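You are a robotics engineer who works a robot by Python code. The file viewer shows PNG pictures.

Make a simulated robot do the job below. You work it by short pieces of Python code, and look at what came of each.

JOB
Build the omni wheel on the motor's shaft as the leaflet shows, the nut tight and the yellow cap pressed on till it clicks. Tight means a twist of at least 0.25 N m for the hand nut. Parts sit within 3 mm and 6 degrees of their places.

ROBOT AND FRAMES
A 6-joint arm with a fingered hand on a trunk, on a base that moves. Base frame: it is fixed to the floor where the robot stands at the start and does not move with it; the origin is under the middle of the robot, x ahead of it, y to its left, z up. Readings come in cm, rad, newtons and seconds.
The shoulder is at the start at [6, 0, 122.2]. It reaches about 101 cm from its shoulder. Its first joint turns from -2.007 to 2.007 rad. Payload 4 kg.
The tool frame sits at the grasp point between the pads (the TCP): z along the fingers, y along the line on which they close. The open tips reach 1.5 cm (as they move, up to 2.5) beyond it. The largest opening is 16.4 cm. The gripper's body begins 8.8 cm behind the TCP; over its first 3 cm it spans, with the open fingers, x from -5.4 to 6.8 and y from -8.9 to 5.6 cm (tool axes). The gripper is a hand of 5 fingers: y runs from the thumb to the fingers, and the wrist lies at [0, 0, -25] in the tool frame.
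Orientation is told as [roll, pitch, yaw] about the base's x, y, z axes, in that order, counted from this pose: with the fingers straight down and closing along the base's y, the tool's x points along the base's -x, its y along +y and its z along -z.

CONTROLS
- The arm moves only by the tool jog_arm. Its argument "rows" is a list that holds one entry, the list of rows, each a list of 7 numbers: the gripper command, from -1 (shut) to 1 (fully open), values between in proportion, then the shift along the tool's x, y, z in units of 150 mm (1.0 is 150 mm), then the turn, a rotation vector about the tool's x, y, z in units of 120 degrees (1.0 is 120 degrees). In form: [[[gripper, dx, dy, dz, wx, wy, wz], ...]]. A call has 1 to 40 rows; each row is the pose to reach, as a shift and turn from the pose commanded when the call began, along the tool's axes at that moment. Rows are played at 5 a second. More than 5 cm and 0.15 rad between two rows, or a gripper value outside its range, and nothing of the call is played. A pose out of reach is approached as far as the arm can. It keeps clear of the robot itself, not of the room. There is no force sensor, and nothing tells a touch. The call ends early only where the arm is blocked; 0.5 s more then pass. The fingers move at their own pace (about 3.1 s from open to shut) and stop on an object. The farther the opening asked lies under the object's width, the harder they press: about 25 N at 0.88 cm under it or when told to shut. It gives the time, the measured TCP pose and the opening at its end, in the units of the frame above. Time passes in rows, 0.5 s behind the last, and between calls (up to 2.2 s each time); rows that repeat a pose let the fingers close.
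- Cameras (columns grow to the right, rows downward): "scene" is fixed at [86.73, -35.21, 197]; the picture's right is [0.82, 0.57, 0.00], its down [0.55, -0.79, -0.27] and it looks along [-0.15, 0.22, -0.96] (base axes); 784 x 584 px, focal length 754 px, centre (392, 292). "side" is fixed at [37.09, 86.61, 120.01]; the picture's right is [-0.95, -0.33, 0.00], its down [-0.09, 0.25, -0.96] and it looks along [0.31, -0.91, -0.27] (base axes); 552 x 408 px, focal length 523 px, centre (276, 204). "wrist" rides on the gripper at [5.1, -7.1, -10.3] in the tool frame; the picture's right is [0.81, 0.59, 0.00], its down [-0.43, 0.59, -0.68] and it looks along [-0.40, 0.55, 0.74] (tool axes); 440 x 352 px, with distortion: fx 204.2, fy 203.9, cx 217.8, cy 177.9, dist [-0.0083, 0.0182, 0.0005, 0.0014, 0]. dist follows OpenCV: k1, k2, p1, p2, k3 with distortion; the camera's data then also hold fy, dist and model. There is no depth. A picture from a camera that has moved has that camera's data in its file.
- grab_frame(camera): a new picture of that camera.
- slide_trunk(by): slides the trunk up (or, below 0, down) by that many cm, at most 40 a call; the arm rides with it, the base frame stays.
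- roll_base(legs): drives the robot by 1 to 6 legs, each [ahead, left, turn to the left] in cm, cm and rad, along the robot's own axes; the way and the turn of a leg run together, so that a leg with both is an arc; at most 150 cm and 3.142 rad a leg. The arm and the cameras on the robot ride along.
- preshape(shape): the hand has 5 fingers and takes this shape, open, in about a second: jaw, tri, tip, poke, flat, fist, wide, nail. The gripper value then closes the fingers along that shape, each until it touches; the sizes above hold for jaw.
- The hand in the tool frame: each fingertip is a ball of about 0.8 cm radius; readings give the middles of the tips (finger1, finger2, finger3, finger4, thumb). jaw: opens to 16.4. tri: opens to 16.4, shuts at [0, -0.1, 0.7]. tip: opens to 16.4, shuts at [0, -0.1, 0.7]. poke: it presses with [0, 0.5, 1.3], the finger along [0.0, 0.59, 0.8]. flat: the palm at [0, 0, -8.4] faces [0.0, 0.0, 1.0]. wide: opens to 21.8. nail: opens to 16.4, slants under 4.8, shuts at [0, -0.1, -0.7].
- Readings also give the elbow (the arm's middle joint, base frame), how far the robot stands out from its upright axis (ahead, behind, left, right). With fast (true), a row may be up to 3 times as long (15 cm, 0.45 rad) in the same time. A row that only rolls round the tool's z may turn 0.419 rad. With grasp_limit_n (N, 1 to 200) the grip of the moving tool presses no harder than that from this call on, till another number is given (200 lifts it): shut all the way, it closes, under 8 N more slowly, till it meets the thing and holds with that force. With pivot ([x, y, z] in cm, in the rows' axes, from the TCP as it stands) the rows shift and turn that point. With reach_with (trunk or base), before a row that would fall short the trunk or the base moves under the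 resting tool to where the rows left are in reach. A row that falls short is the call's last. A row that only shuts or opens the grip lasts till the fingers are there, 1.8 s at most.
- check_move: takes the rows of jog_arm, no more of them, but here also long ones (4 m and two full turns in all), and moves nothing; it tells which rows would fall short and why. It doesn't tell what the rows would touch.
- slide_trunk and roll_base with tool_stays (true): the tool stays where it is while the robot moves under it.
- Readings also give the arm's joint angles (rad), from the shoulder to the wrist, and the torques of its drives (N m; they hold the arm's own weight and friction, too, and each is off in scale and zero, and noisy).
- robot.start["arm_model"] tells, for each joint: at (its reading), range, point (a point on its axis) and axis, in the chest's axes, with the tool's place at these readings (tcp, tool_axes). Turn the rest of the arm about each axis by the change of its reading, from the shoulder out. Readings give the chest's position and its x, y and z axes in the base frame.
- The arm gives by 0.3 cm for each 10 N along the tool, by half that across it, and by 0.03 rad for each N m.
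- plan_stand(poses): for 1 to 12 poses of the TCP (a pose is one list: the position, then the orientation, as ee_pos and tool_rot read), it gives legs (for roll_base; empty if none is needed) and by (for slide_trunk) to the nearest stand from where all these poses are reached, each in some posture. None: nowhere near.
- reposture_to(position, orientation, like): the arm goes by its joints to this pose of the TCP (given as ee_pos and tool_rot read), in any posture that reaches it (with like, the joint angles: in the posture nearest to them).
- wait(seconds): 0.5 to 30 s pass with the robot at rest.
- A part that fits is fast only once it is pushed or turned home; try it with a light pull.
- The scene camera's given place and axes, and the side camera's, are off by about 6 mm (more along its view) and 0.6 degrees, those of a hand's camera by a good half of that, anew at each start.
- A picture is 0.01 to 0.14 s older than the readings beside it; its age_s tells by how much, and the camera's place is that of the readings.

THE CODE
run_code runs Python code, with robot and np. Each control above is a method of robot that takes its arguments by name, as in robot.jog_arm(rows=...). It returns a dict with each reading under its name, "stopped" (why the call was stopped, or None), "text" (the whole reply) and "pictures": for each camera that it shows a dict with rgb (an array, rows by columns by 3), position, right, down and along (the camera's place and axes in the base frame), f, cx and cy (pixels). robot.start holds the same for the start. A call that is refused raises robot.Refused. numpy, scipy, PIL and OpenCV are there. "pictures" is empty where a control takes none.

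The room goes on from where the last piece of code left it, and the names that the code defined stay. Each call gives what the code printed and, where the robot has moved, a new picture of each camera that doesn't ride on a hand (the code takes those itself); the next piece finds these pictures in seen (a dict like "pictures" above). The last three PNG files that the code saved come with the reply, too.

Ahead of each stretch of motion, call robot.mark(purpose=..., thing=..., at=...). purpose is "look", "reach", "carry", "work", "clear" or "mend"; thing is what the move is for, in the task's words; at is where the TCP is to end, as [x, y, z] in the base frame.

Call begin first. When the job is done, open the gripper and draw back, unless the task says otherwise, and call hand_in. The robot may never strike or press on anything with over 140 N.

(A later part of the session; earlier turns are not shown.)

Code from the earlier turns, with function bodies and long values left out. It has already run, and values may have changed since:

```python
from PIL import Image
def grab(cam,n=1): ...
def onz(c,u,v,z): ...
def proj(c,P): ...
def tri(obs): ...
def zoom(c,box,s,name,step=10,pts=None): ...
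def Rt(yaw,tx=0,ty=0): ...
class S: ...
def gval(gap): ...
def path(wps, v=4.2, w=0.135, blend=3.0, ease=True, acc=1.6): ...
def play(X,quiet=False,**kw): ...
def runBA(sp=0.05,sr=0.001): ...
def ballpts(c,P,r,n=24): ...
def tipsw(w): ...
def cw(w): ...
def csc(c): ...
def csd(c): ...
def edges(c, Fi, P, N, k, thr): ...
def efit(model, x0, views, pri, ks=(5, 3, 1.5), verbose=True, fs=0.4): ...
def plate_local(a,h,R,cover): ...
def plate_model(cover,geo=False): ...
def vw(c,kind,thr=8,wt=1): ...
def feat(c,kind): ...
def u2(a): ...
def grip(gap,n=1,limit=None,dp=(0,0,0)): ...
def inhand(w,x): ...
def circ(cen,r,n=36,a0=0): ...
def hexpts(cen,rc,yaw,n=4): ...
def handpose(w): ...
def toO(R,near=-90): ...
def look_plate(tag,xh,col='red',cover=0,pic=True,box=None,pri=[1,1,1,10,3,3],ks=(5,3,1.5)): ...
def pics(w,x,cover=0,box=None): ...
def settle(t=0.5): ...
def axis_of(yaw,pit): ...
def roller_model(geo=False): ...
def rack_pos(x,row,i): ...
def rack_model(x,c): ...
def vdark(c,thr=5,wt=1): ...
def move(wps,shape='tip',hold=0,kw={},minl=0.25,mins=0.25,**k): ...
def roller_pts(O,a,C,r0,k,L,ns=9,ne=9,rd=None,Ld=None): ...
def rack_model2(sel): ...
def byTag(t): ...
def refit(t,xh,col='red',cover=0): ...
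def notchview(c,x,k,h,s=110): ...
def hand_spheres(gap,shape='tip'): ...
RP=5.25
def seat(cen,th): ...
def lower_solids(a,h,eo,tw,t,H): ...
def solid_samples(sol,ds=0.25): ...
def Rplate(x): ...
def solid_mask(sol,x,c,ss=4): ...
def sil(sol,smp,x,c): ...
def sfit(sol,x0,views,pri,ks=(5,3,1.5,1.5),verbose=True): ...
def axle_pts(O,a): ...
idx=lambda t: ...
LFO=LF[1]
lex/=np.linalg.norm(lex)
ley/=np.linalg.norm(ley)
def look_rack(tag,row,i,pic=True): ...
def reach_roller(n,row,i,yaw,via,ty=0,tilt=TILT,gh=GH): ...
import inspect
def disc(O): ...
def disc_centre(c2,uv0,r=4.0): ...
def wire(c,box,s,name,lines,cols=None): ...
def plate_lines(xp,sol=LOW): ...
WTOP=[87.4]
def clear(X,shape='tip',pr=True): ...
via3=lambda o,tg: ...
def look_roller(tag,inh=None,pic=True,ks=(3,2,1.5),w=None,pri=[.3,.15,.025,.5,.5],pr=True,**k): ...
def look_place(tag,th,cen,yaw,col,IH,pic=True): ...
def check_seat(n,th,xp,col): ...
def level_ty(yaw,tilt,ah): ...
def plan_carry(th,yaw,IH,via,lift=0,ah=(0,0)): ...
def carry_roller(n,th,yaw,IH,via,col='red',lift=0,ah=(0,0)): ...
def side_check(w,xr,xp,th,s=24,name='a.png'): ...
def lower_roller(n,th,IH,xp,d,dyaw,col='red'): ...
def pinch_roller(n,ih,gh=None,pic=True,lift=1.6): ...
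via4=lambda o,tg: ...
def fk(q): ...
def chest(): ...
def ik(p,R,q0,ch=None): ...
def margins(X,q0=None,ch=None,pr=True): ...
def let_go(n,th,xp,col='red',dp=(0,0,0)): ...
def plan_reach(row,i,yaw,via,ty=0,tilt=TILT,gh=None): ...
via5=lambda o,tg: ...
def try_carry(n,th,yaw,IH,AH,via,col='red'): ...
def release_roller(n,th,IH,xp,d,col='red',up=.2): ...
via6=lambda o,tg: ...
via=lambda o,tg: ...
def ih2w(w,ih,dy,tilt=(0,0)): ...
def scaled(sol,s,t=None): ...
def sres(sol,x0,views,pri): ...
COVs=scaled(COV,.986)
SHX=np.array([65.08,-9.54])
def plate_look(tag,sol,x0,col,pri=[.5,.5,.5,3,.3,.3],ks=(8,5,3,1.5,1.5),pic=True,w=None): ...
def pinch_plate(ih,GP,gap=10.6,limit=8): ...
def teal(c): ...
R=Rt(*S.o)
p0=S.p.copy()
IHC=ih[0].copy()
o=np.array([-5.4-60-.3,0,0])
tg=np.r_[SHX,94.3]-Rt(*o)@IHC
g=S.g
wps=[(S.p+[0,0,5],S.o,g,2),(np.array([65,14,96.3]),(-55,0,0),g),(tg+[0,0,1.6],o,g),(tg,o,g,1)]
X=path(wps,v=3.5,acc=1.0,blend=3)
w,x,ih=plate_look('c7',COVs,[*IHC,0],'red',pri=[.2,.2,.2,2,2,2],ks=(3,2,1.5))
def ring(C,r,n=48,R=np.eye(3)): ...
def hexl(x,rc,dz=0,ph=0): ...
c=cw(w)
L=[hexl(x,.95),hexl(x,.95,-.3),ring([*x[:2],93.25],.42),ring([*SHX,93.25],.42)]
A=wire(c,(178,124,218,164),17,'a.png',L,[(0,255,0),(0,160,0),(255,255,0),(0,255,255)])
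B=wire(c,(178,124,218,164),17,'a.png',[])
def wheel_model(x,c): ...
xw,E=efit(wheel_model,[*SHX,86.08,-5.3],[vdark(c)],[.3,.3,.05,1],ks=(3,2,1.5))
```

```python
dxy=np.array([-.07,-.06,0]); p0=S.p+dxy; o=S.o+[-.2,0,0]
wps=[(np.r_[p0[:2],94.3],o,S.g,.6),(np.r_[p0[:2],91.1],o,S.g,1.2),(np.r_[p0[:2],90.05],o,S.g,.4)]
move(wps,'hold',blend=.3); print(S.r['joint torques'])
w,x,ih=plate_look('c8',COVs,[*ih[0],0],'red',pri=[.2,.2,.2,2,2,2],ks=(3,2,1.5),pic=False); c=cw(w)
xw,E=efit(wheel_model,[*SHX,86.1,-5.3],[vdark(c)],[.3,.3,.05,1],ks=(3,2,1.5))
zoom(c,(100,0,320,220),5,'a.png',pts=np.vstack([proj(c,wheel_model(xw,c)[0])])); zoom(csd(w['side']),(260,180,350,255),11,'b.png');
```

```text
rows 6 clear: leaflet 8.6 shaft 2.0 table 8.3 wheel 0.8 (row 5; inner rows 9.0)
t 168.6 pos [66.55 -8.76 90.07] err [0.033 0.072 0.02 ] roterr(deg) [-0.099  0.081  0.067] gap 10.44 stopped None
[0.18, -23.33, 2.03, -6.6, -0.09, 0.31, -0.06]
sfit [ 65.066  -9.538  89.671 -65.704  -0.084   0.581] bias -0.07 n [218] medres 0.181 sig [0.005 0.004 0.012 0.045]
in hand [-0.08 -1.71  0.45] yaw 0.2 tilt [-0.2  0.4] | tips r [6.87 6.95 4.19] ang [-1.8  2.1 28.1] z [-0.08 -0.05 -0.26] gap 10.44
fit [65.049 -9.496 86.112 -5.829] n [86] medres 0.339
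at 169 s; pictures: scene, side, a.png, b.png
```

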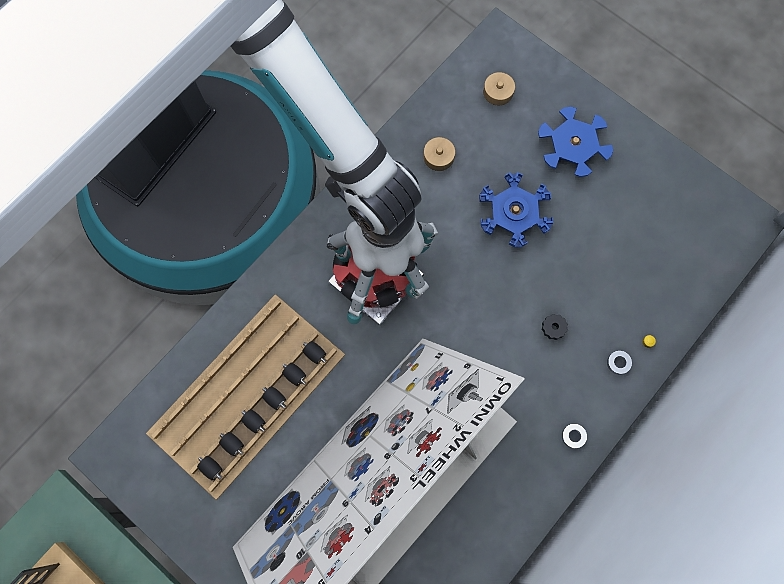

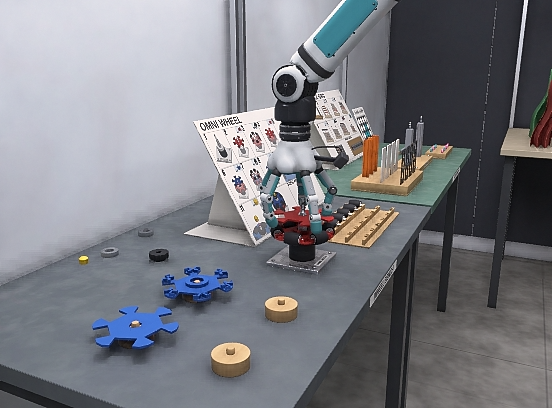

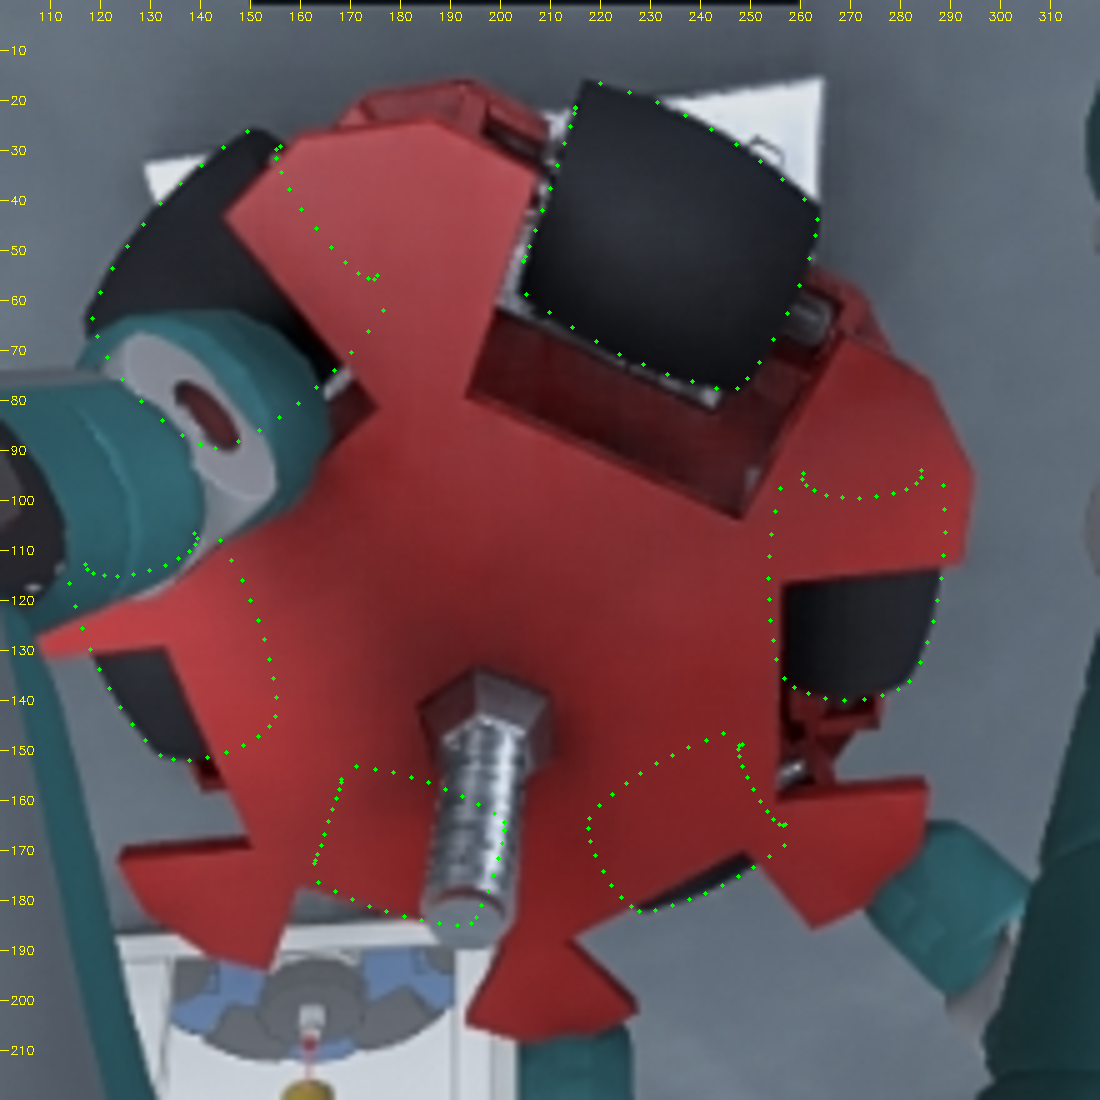

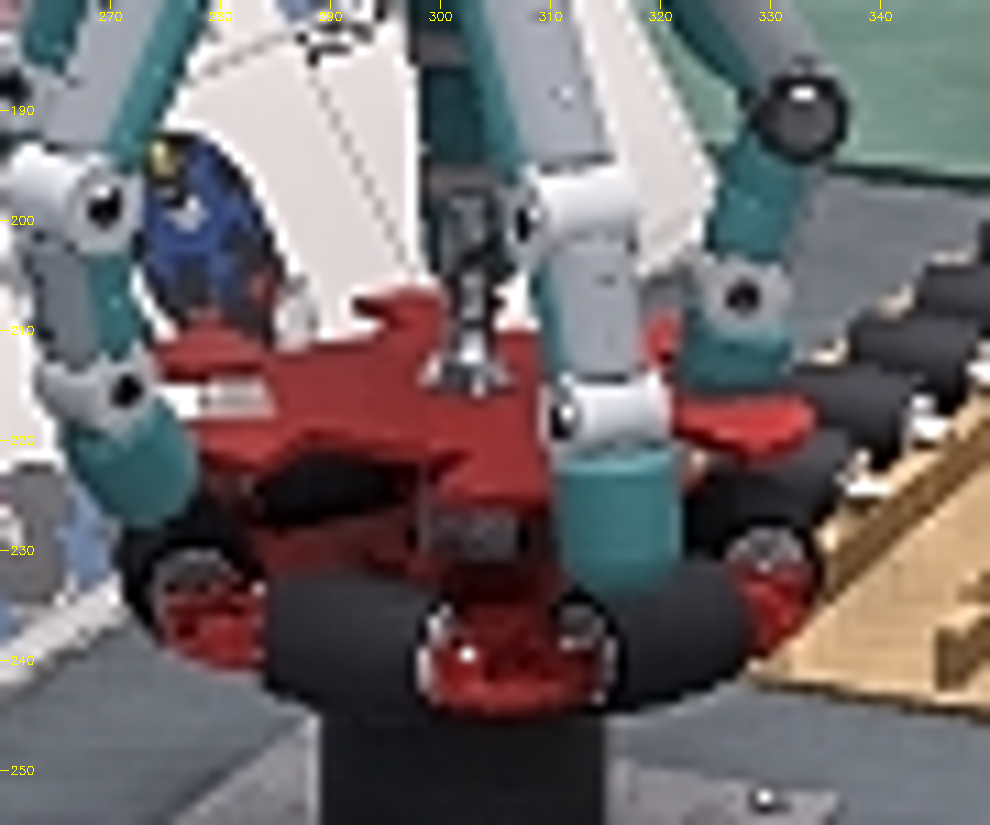

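```python
print(S.r['fingertips']); print(S.log[-2][3]['fingertips'],S.log[-2][3]['joint torques'])
```

```text
[[8.77, -2.88, 0.48], [3.18, 4.33, 0.56], [-3.31, 4.44, 0.55], [-9.02, -2.91, 0.47], [0.04, -5.9, 0.68]]
[[8.96, -2.82, 0.41], [3.22, 4.28, 0.78], [-3.22, 4.4, 0.62], [-9.02, -2.91, 0.47], [0.09, -6.01, 0.77]] [-1.26, -24.13, 1.93, -8.0, -0.03, -0.06, -0.04]
at 169 s; pictures: none, as the robot has not moved
```

```python
p=np.r_[S.p[:2],89.28]
X=path([(p,S.o,S.g,.4)]); play(X)
w,x,ih=plate_look('c9',COVs,[*ih[0],0],'red',pri=[.2,.2,.2,2,2,2],ks=(3,2,1.5),pic=False)
assert ih[0][2]>.25 and np.abs(ih[2]).max()<2
robot.mark(purpose='clear',thing='red cover',at=list(map(float,p+[0,0,1])))
g=gval(11.2); play(np.array([np.r_[p,S.o,g],np.r_[p+[0,0,.2],S.o,g],np.r_[p+[0,0,1],S.o,g]]))
w,x,ih=plate_look('c10',COVs,[*x[:2],86.93,x[3],0,0],'red',pri=[.2,.2,.5,2,2,2],ks=(4,3,2,1.5))
```

```text
t 169.2 pos [66.48 -8.8  89.26] err [-0.037  0.032 -0.02 ] roterr(deg) [-0.018  0.18   0.067] gap 10.45 stopped None
sfit [ 65.     -9.554  88.846 -65.649  -0.063   0.621] bias -0.07 n [211] medres 0.202 sig [0.005 0.005 0.012 0.048]
in hand [-0.08 -1.71  0.45] yaw 0.2 tilt [-0.1  0.4] | tips r [6.87 6.94 4.19] ang [-1.8  1.5 28.1] z [-0.08 -0.23 -0.26] gap 10.45
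t 170.7 pos [66.5  -8.92 90.36] err [-0.017 -0.088  0.08 ] roterr(deg) [-0.099  0.081  0.067] gap 11.4 stopped None
sfit [ 65.101  -9.553  87.181 -65.714  -0.216   0.887] bias -0.25 n [212] medres 0.251 sig [0.007 0.005 0.019 0.068]
in hand [-0.06 -1.6   3.13] yaw 0.1 tilt [-0.3  0.7] | tips r [7.71 7.68 4.96] ang [ 0.7  1.2 29.6] z [2.53 2.58 2.4 ] gap 11.4
at 171 s; pictures: scene, side, a.png, b.png
```

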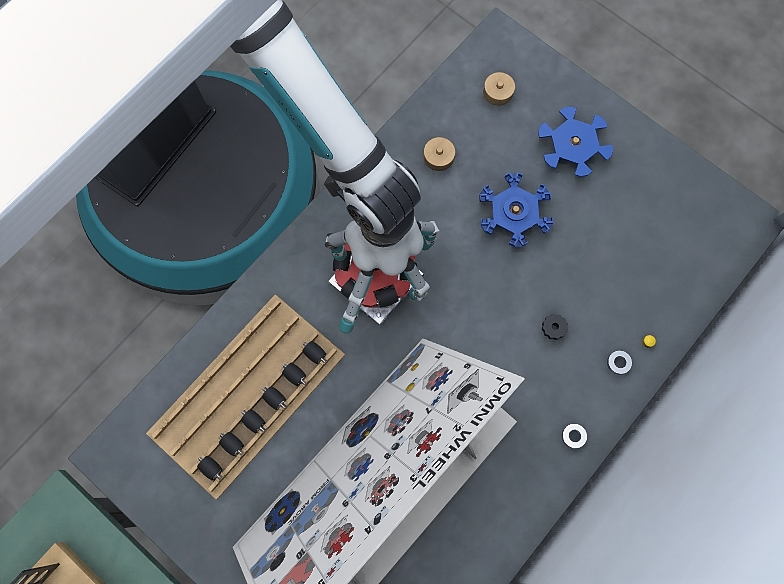

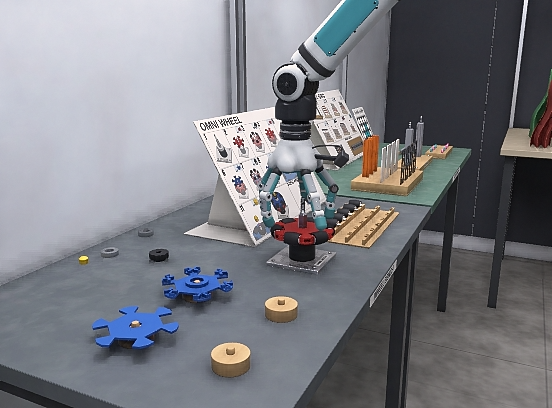

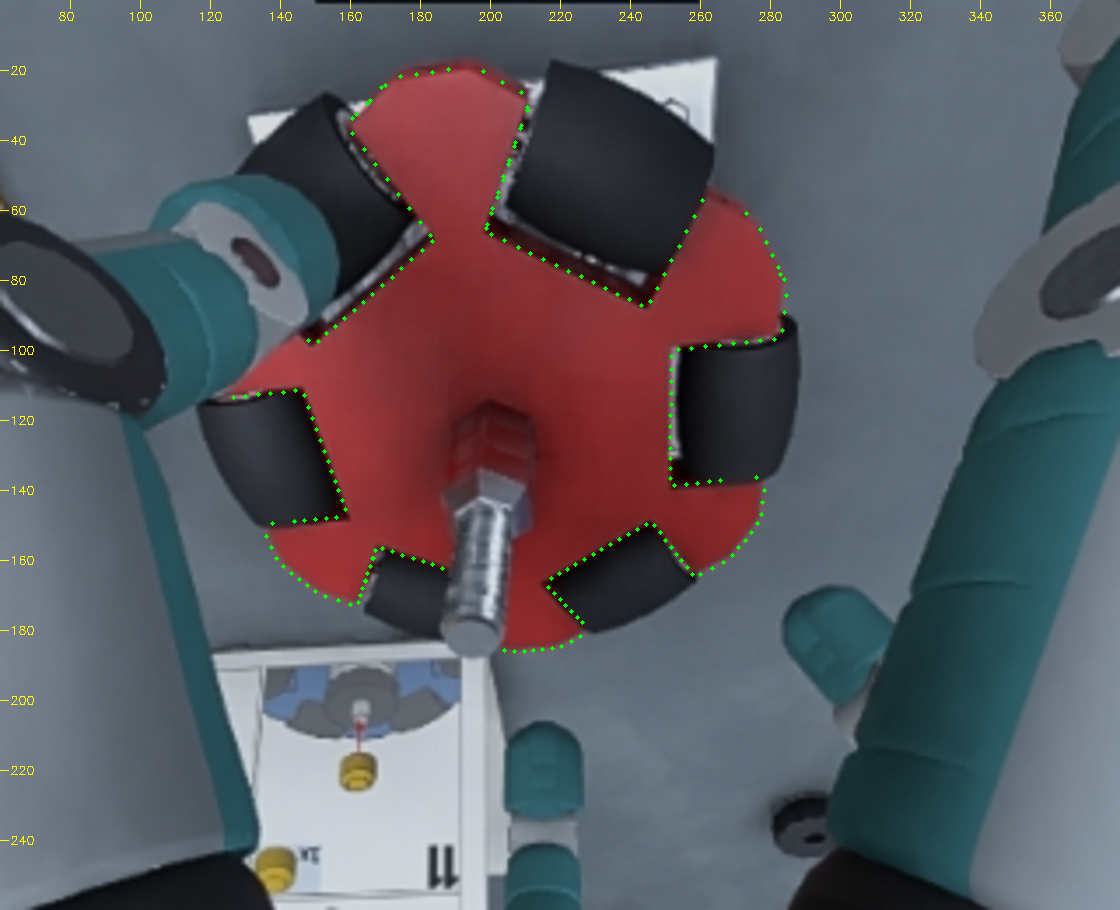

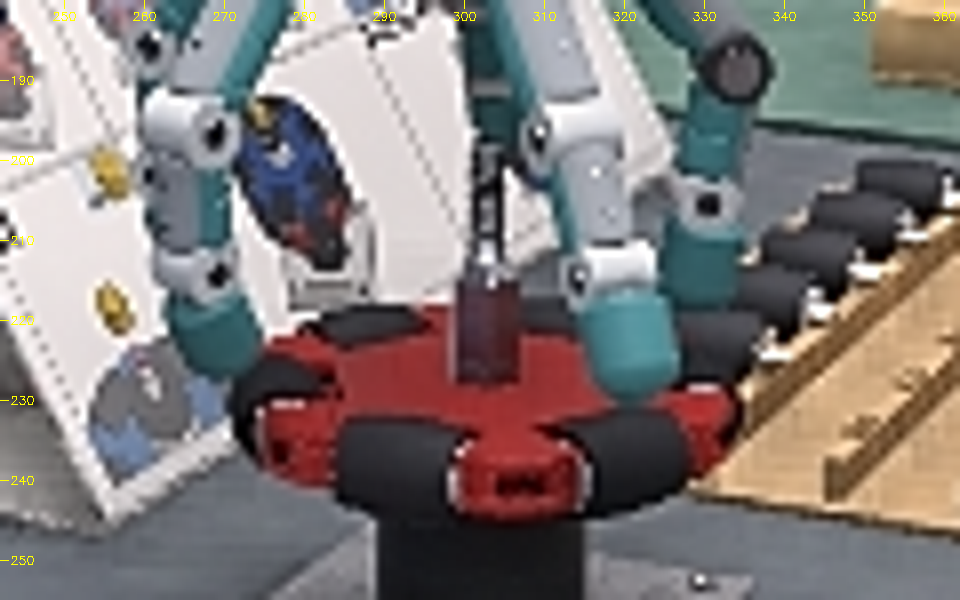

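```python
WTOP[0]=87.6
sc_=csc(grab('scene',8)); sd_=csd(grab('side',8))
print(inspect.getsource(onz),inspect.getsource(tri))
zoom(sc_,(480,280,720,480),5,'a.png',20); zoom(sd_,(40,110,280,300),5,'b.png',20); zoom(sd_,(276,180,552,408),4,'c.png',20)
for uv in[(784,215),(523,584),(650,403),(497,8),(68,460),(280,237)]: print(uv,onz(sc_,np.array(uv,float),79.8))
for uv in[(0,288),(100,255),(180,228),(0,280),(100,247)]: print('side',uv,onz(sd_,np.array(uv,float),79.8))
print(LFO,lex,ley)
```

```text
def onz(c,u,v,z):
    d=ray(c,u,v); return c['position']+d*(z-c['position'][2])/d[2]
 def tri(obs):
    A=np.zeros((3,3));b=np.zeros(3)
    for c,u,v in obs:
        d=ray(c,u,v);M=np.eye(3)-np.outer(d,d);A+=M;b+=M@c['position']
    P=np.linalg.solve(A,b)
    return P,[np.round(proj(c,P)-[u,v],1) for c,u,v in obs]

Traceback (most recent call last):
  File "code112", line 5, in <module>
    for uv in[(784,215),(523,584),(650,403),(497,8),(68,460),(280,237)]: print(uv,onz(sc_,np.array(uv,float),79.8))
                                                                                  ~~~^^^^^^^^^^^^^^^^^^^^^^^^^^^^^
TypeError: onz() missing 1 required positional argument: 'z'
at 171 s; pictures: a.png, b.png, c.png
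```

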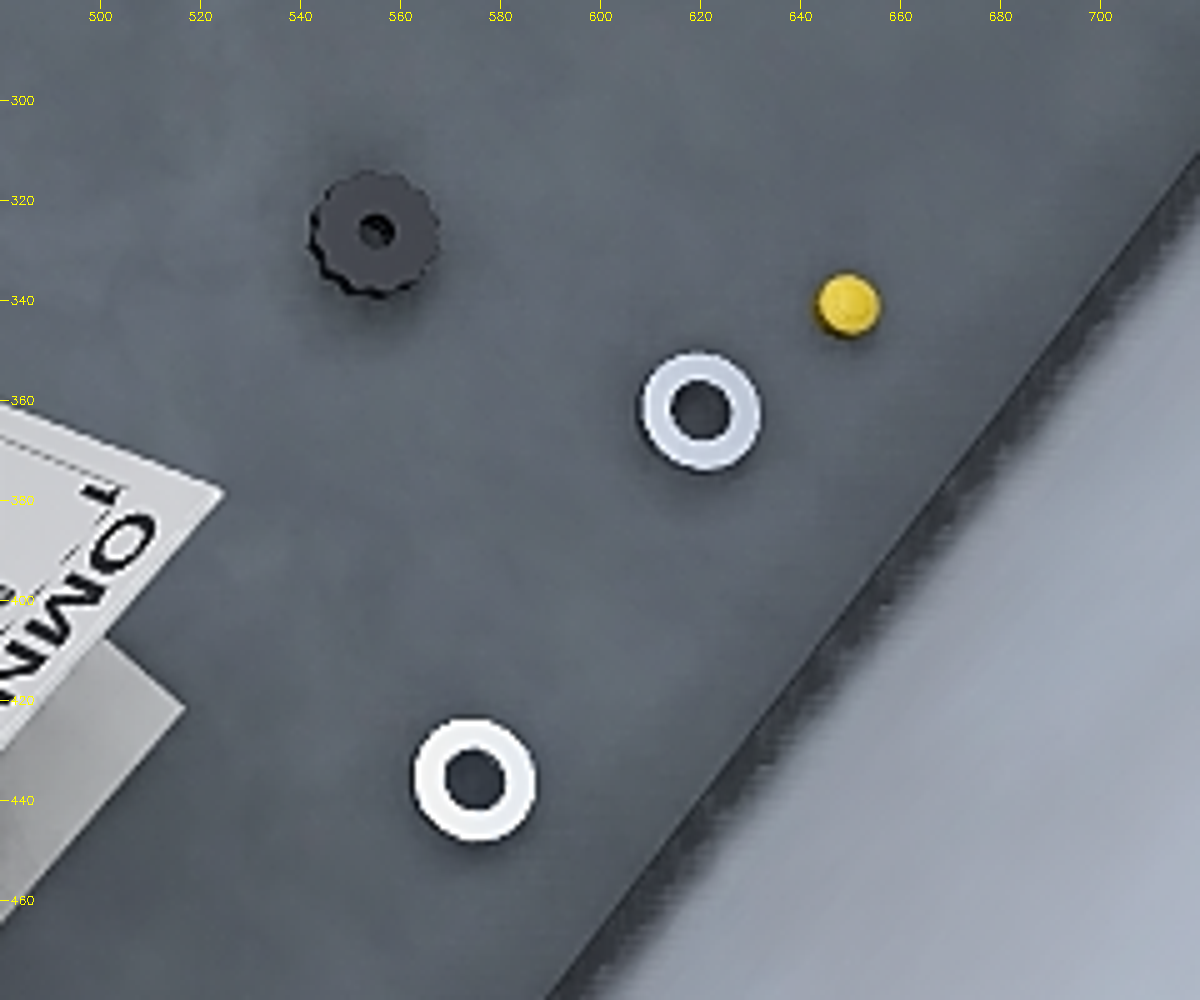

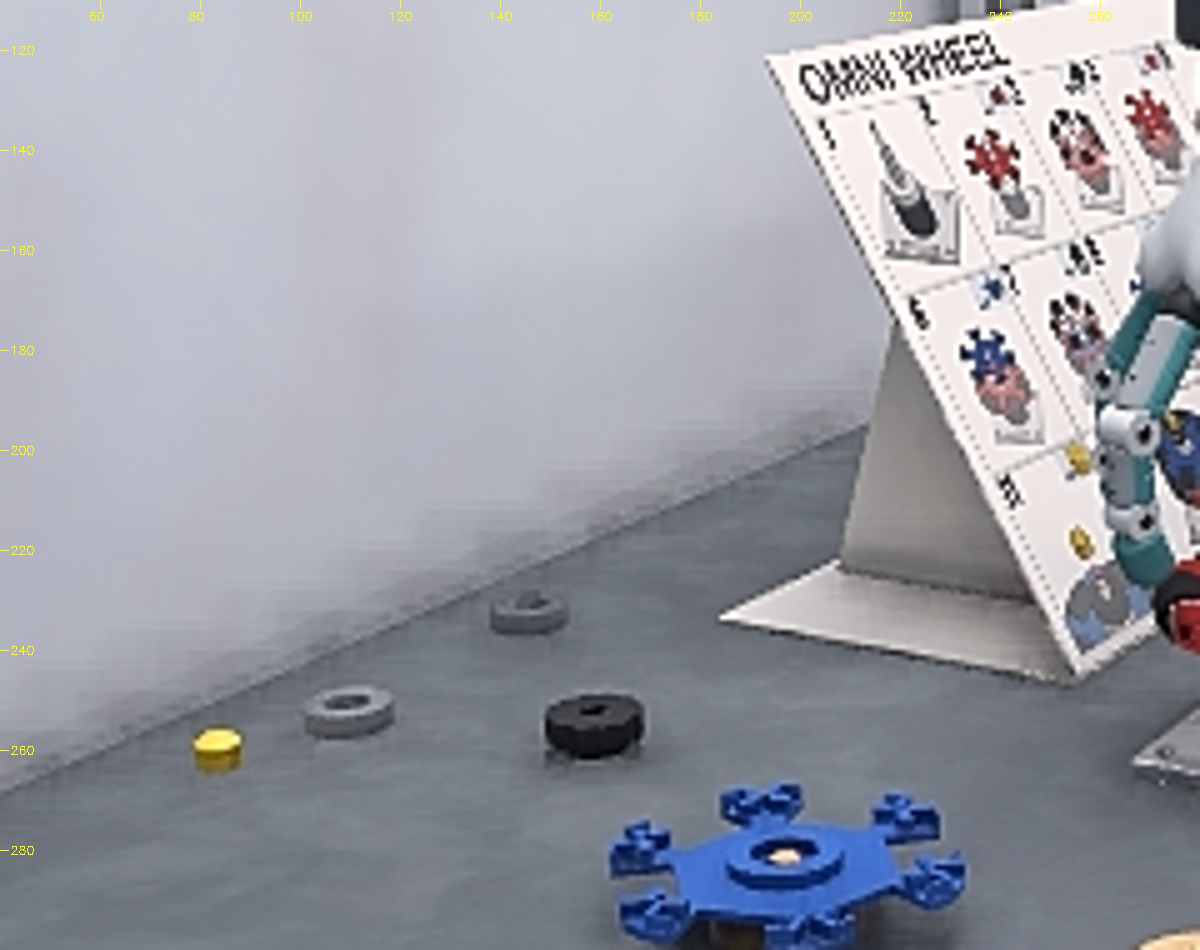

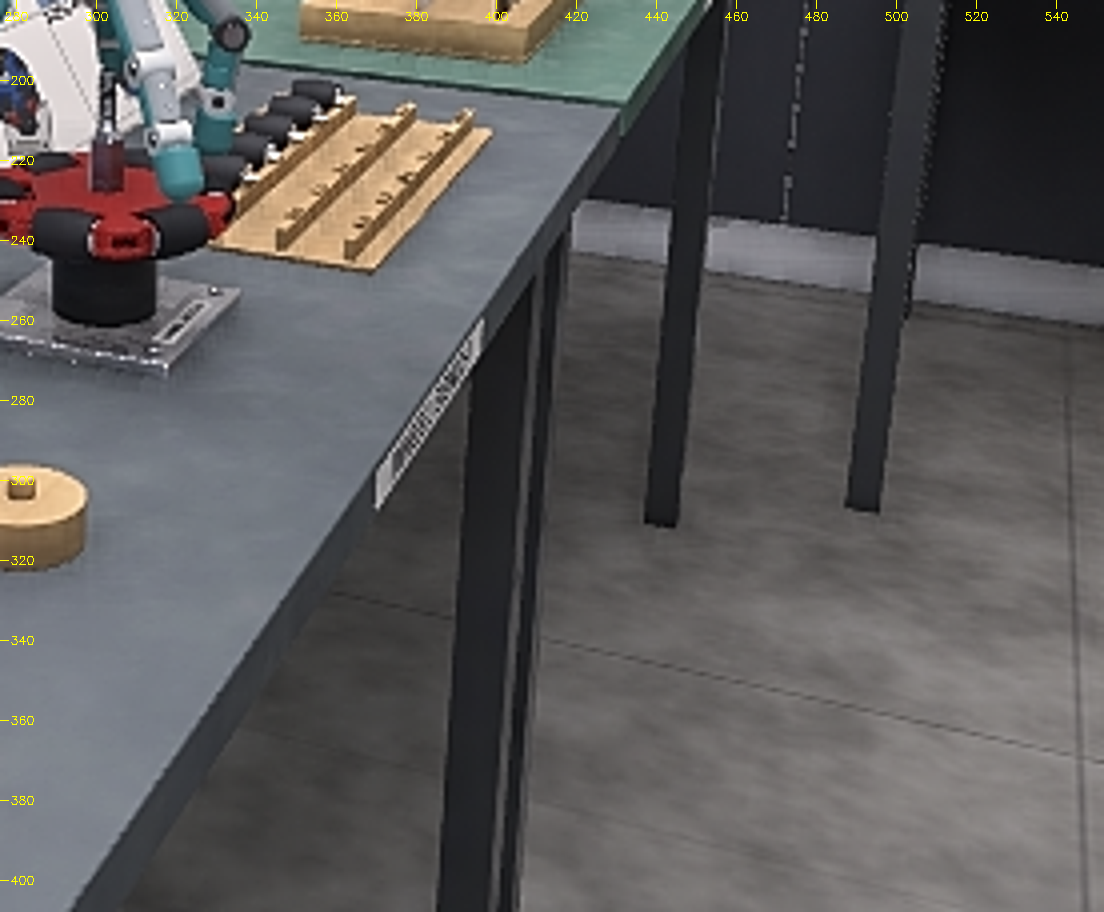

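```python
for uv in[(720,311),(590,480),(497,8),(68,460),(280,237),(517,421.5),(501,407)]: print(uv,onz(sc_,*uv,79.8))
for uv in[(40,269),(213,195),(184,233.5),(208,222),(254,247)]: print('side',uv,onz(sd_,*uv,79.8))
print(LFO,lex,ley)
zoom(sc_,(700,150,784,300),7,'a.png',10); zoom(sc_,(60,50,340,320),4,'b.png',20)
zoom(cw(byTag('p1')),(0,0,440,352),2.5,'c.png',50);
```

```text
(720, 311) [113.313  16.823  79.8  ]
(590, 480) [109.561 -17.356  79.8  ]
(497, 8) [54.288 43.842 79.8  ]
(68, 460) [ 42.661 -59.571  79.8  ]
(280, 237) [ 47.982 -12.632  79.8  ]
(517, 421.5) [ 95.902 -16.152  79.8  ]
(501, 407) [ 92.695 -15.663  79.8  ]
side (40, 269) [112.128  11.834  79.8  ]
side (213, 195) [105.303 -51.284  79.8  ]
side (184, 233.5) [ 96.005 -16.487  79.8  ]
side (208, 222) [ 94.675 -26.427  79.8  ]
side (254, 247) [ 77.099 -13.364  79.8  ]
[ 76.872 -13.56   80.224] [-0.138 -0.99   0.   ] [ 0.497 -0.069  0.865]
at 171 s; pictures: a.png, b.png, c.png
```

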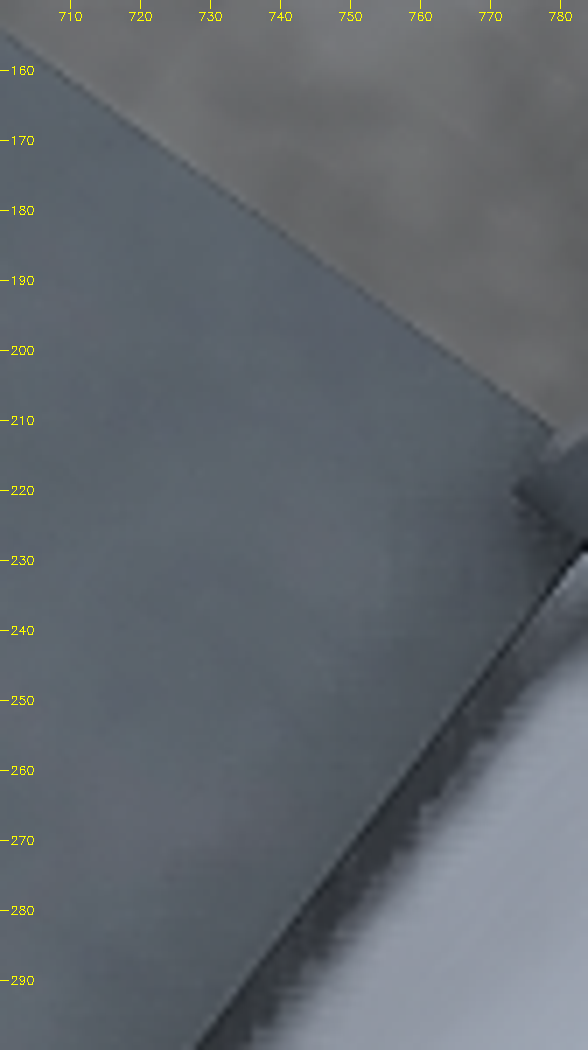

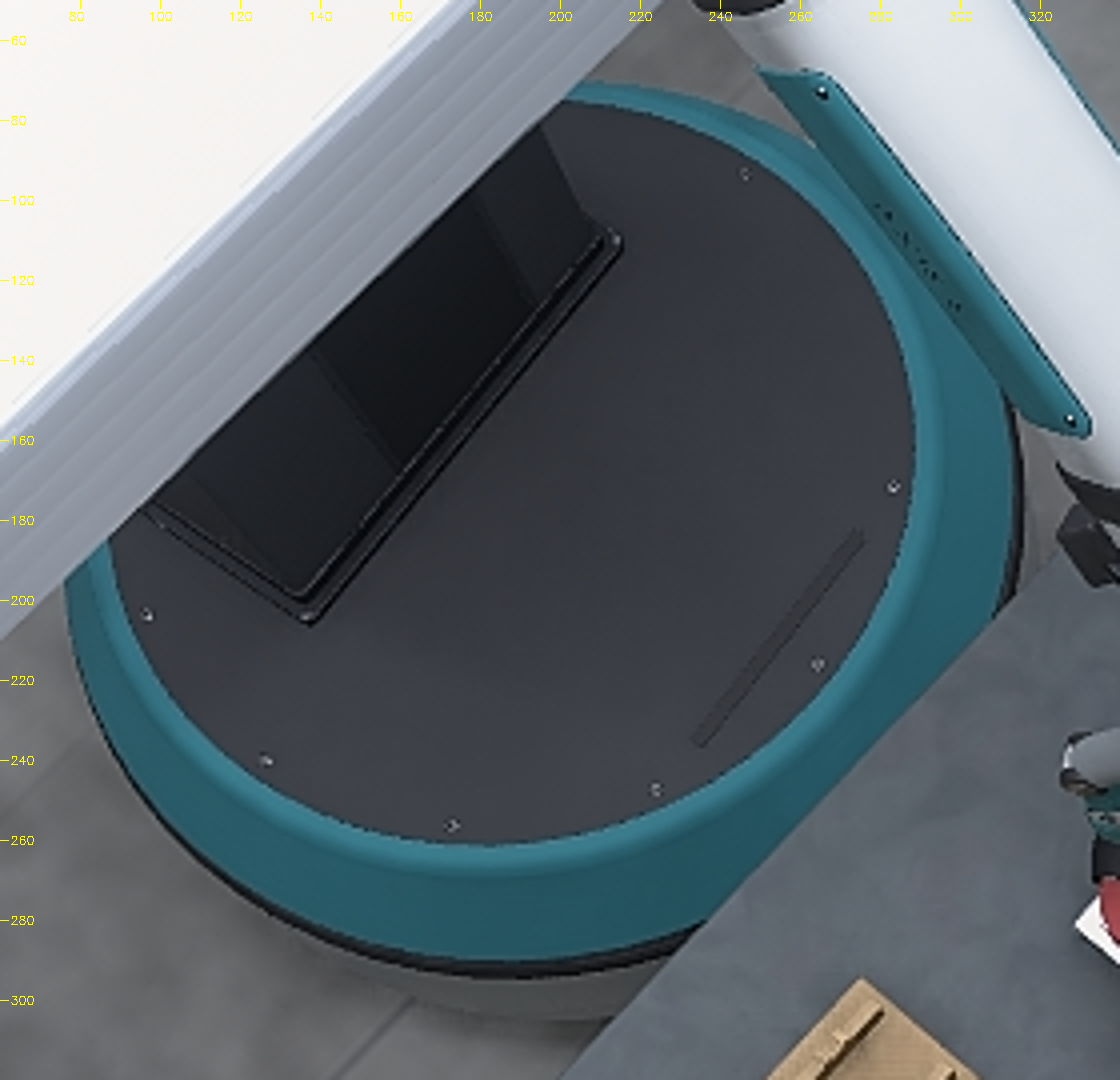

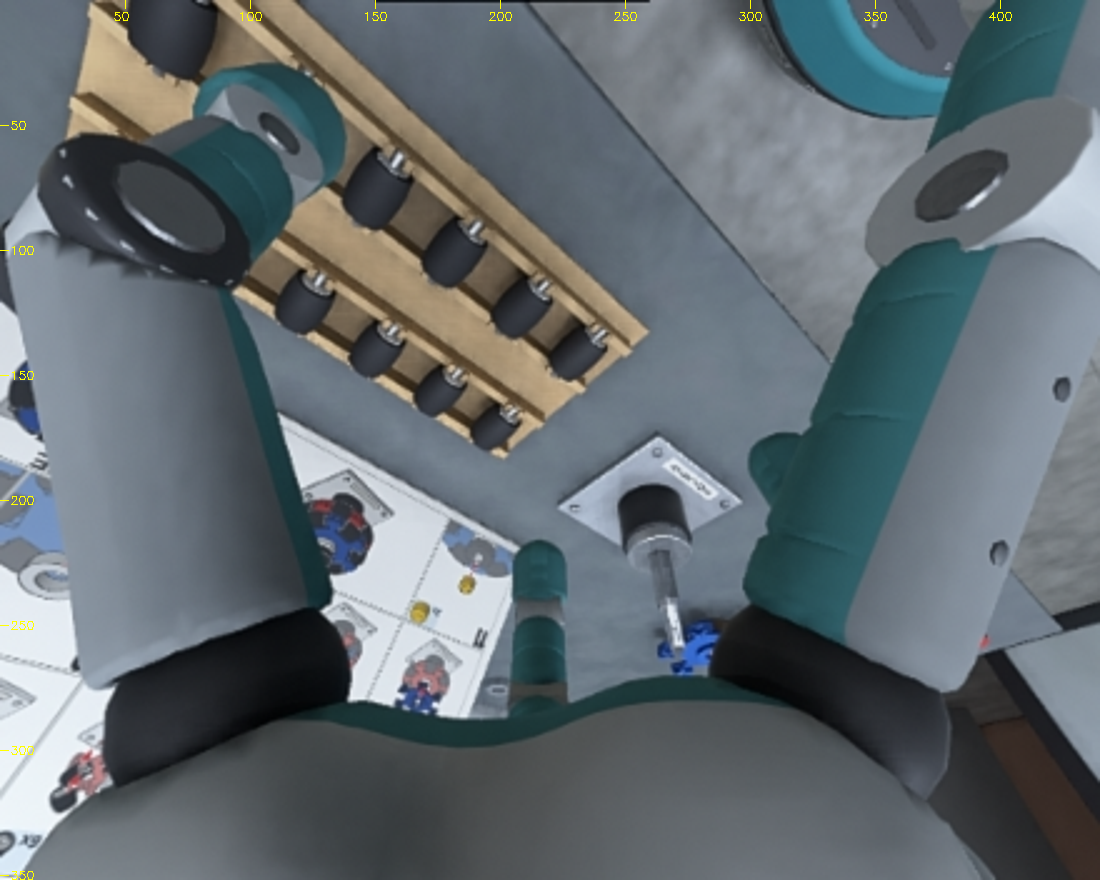

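```python
zoom(sd_,(0,0,552,408),2.4,'a.png',50)
for uv in[(783,205),(783,150),(770,195)]: print(uv,onz(sc_,*uv,0),onz(sc_,*uv,79.8))
for uv in[(420,243),(552,261.5)]: print('skirt',uv,onz(sd_,*uv,0))
for t in('p2','p3','p27','c1'):
    c=cw(byTag(t)); print(t,c['position'],c['along'])
Image.fromarray(np.vstack([np.hstack([byTag(a)['rgb'],byTag(b)['rgb']]) for a,b in(('p2','p3'),('p27','c1'))])).resize((1320,1056),Image.BICUBIC).save('b.png')
```

```text
(783, 205) [131.516  89.075   0.   ] [113.376  38.646  79.8  ]
(783, 150) [123.947 104.059  -0.   ] [108.877  47.553  79.8  ]
(770, 195) [127.178  89.724   0.   ] [110.798  39.031  79.8  ]
skirt (420, 243) [  54.785 -257.735    0.   ]
skirt (552, 261.5) [ -23.806 -249.837    0.   ]
p2 [ 50.528 -13.603 108.622] [ 0.643  0.215 -0.735]
p3 [ 53.602  16.639 100.666] [ 0.678 -0.007 -0.735]
p27 [ 60.803 -16.756 105.294] [ 0.335  0.584 -0.739]
c1 [55.516 27.161 96.306] [ 0.633  0.229 -0.739]
at 171 s; pictures: a.png, b.png
```

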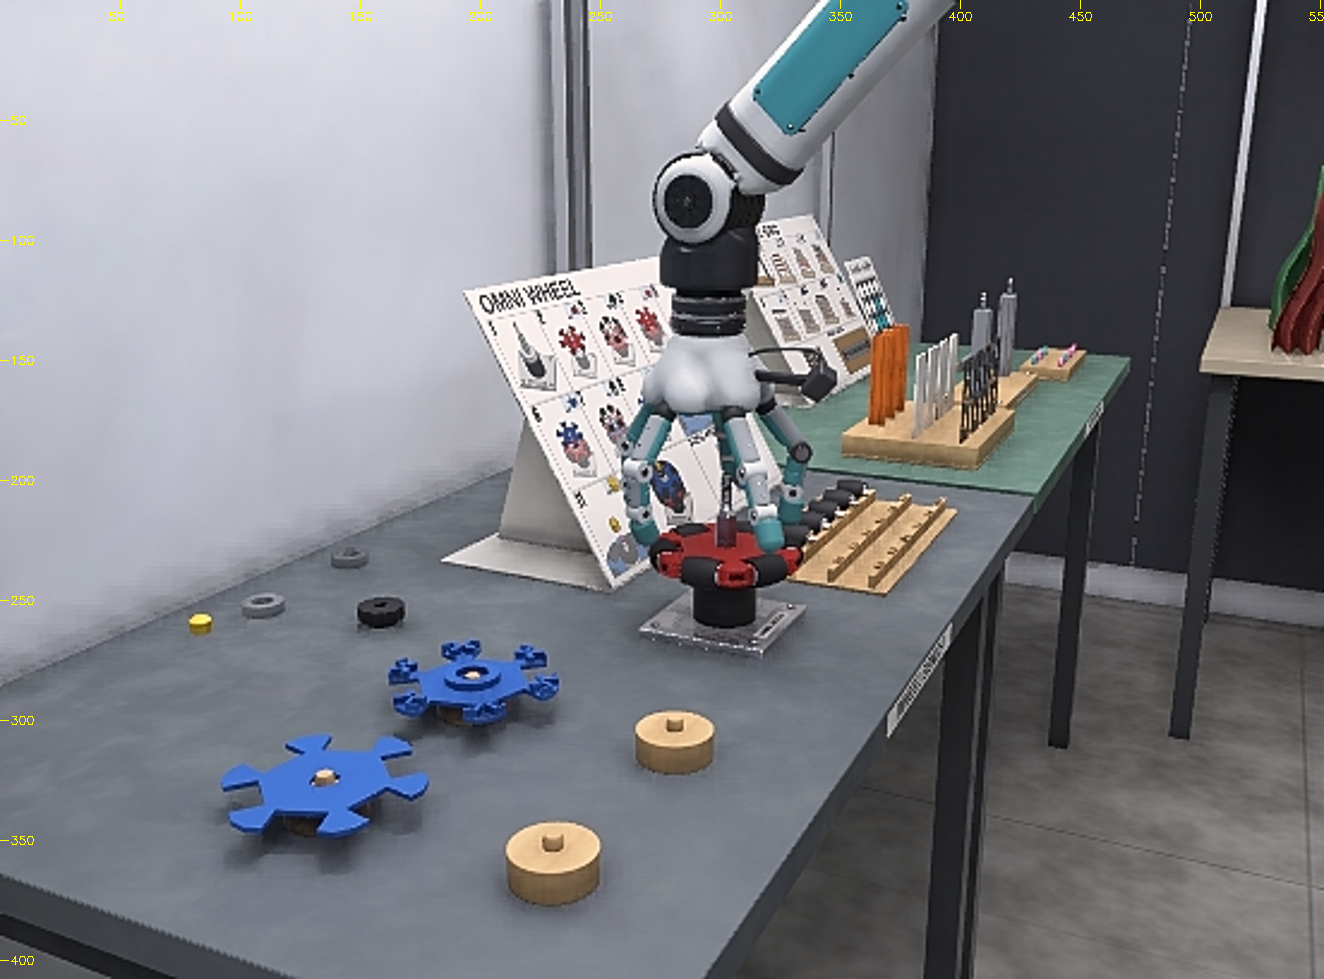

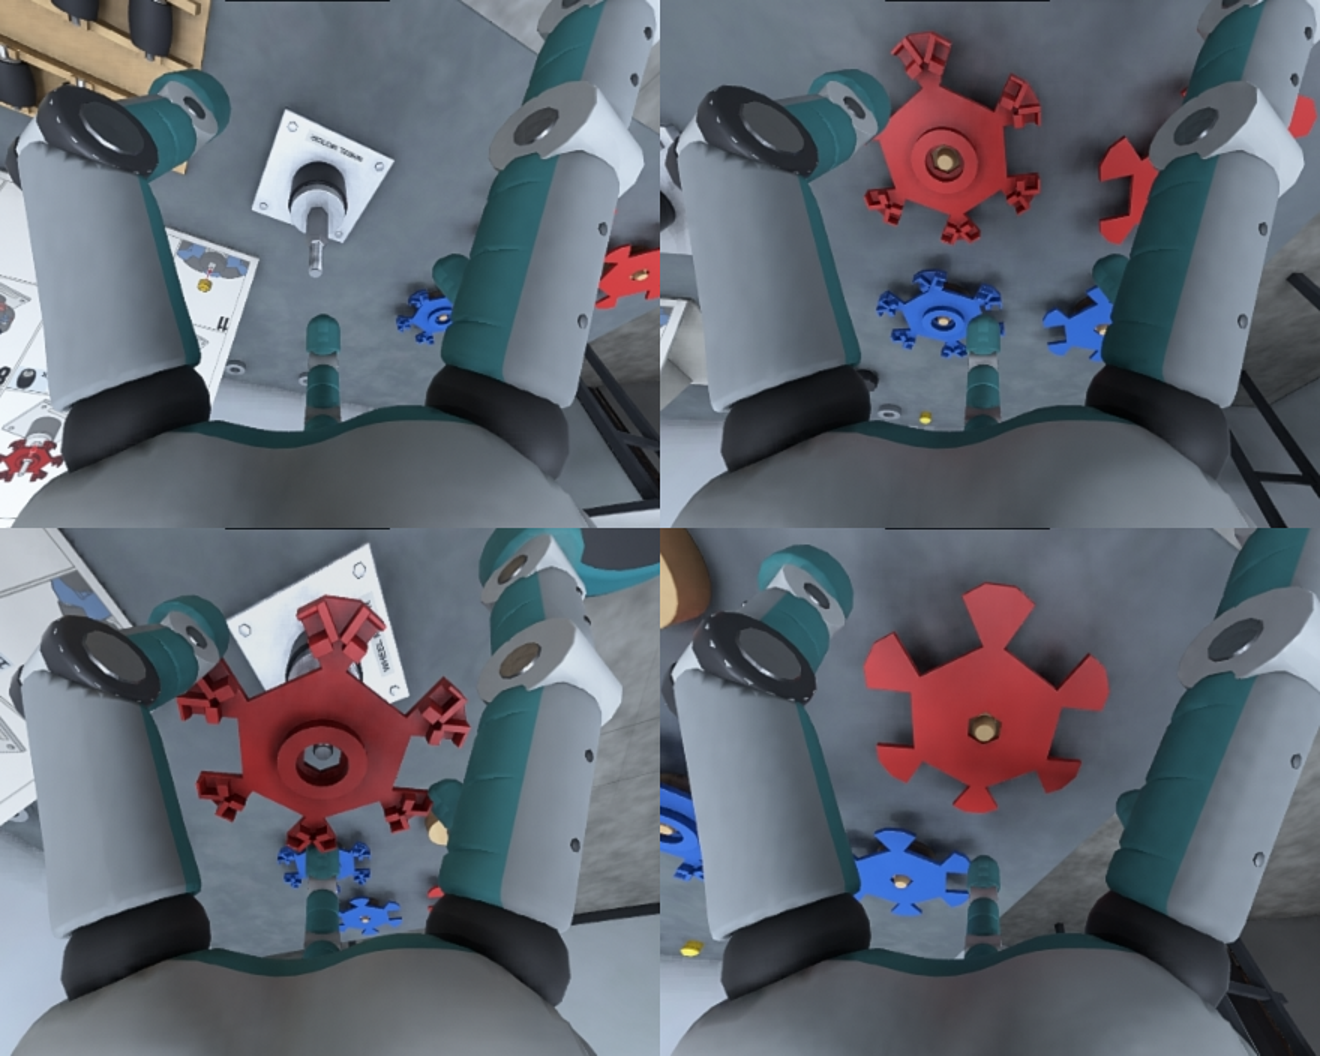

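```python
out=[]
for t in('p7','p8'):
    w_=byTag(t); c2=csd(w_['side']); u,v=proj(c2,w_['cp'][None])[0].astype(int)
    out.append(zoom(c2,(u-80,v-110,u+80,v+30),4.5,None,20,pts=proj(c2,tipsw(w_)+[0,0,-.2]))); print(t,w_['tips'].tolist(),w_['cp'],w_['co'])
Image.fromarray(np.hstack(out)).save('a.png')
w_=byTag('p7'); c2=csd(w_['side']); u,v=proj(c2,w_['cp'][None])[0].astype(int); zoom(c2,(u-50,v-45,u+50,v+20),13,'b.png',10,pts=proj(c2,tipsw(w_)+[0,0,-.2]))
c=cw(w_); zoom(c,(100,70,340,260),5.5,'c.png',20,pts=np.vstack([ballpts(c,P,.8) for P in tipsw(w_)]));
```

```text
p7 [[11.12, -3.67, -0.88], [1.91, 2.59, -0.57], [-1.92, 2.54, -0.6], [-11.21, -3.66, -0.95], [0.07, -3.32, -0.46]] [55.58   9.839 86.162] [-84.632 -11.18    7.235]
p8 [[10.89, -3.57, -0.81], [1.77, 2.59, -0.8], [-1.83, 2.5, -0.67], [-11.21, -3.66, -0.95], [-0.07, -3.13, -0.8]] [56.301 10.324 82.381] [-84.548 -10.535   6.696]
at 171 s; pictures: a.png, b.png, c.png
```

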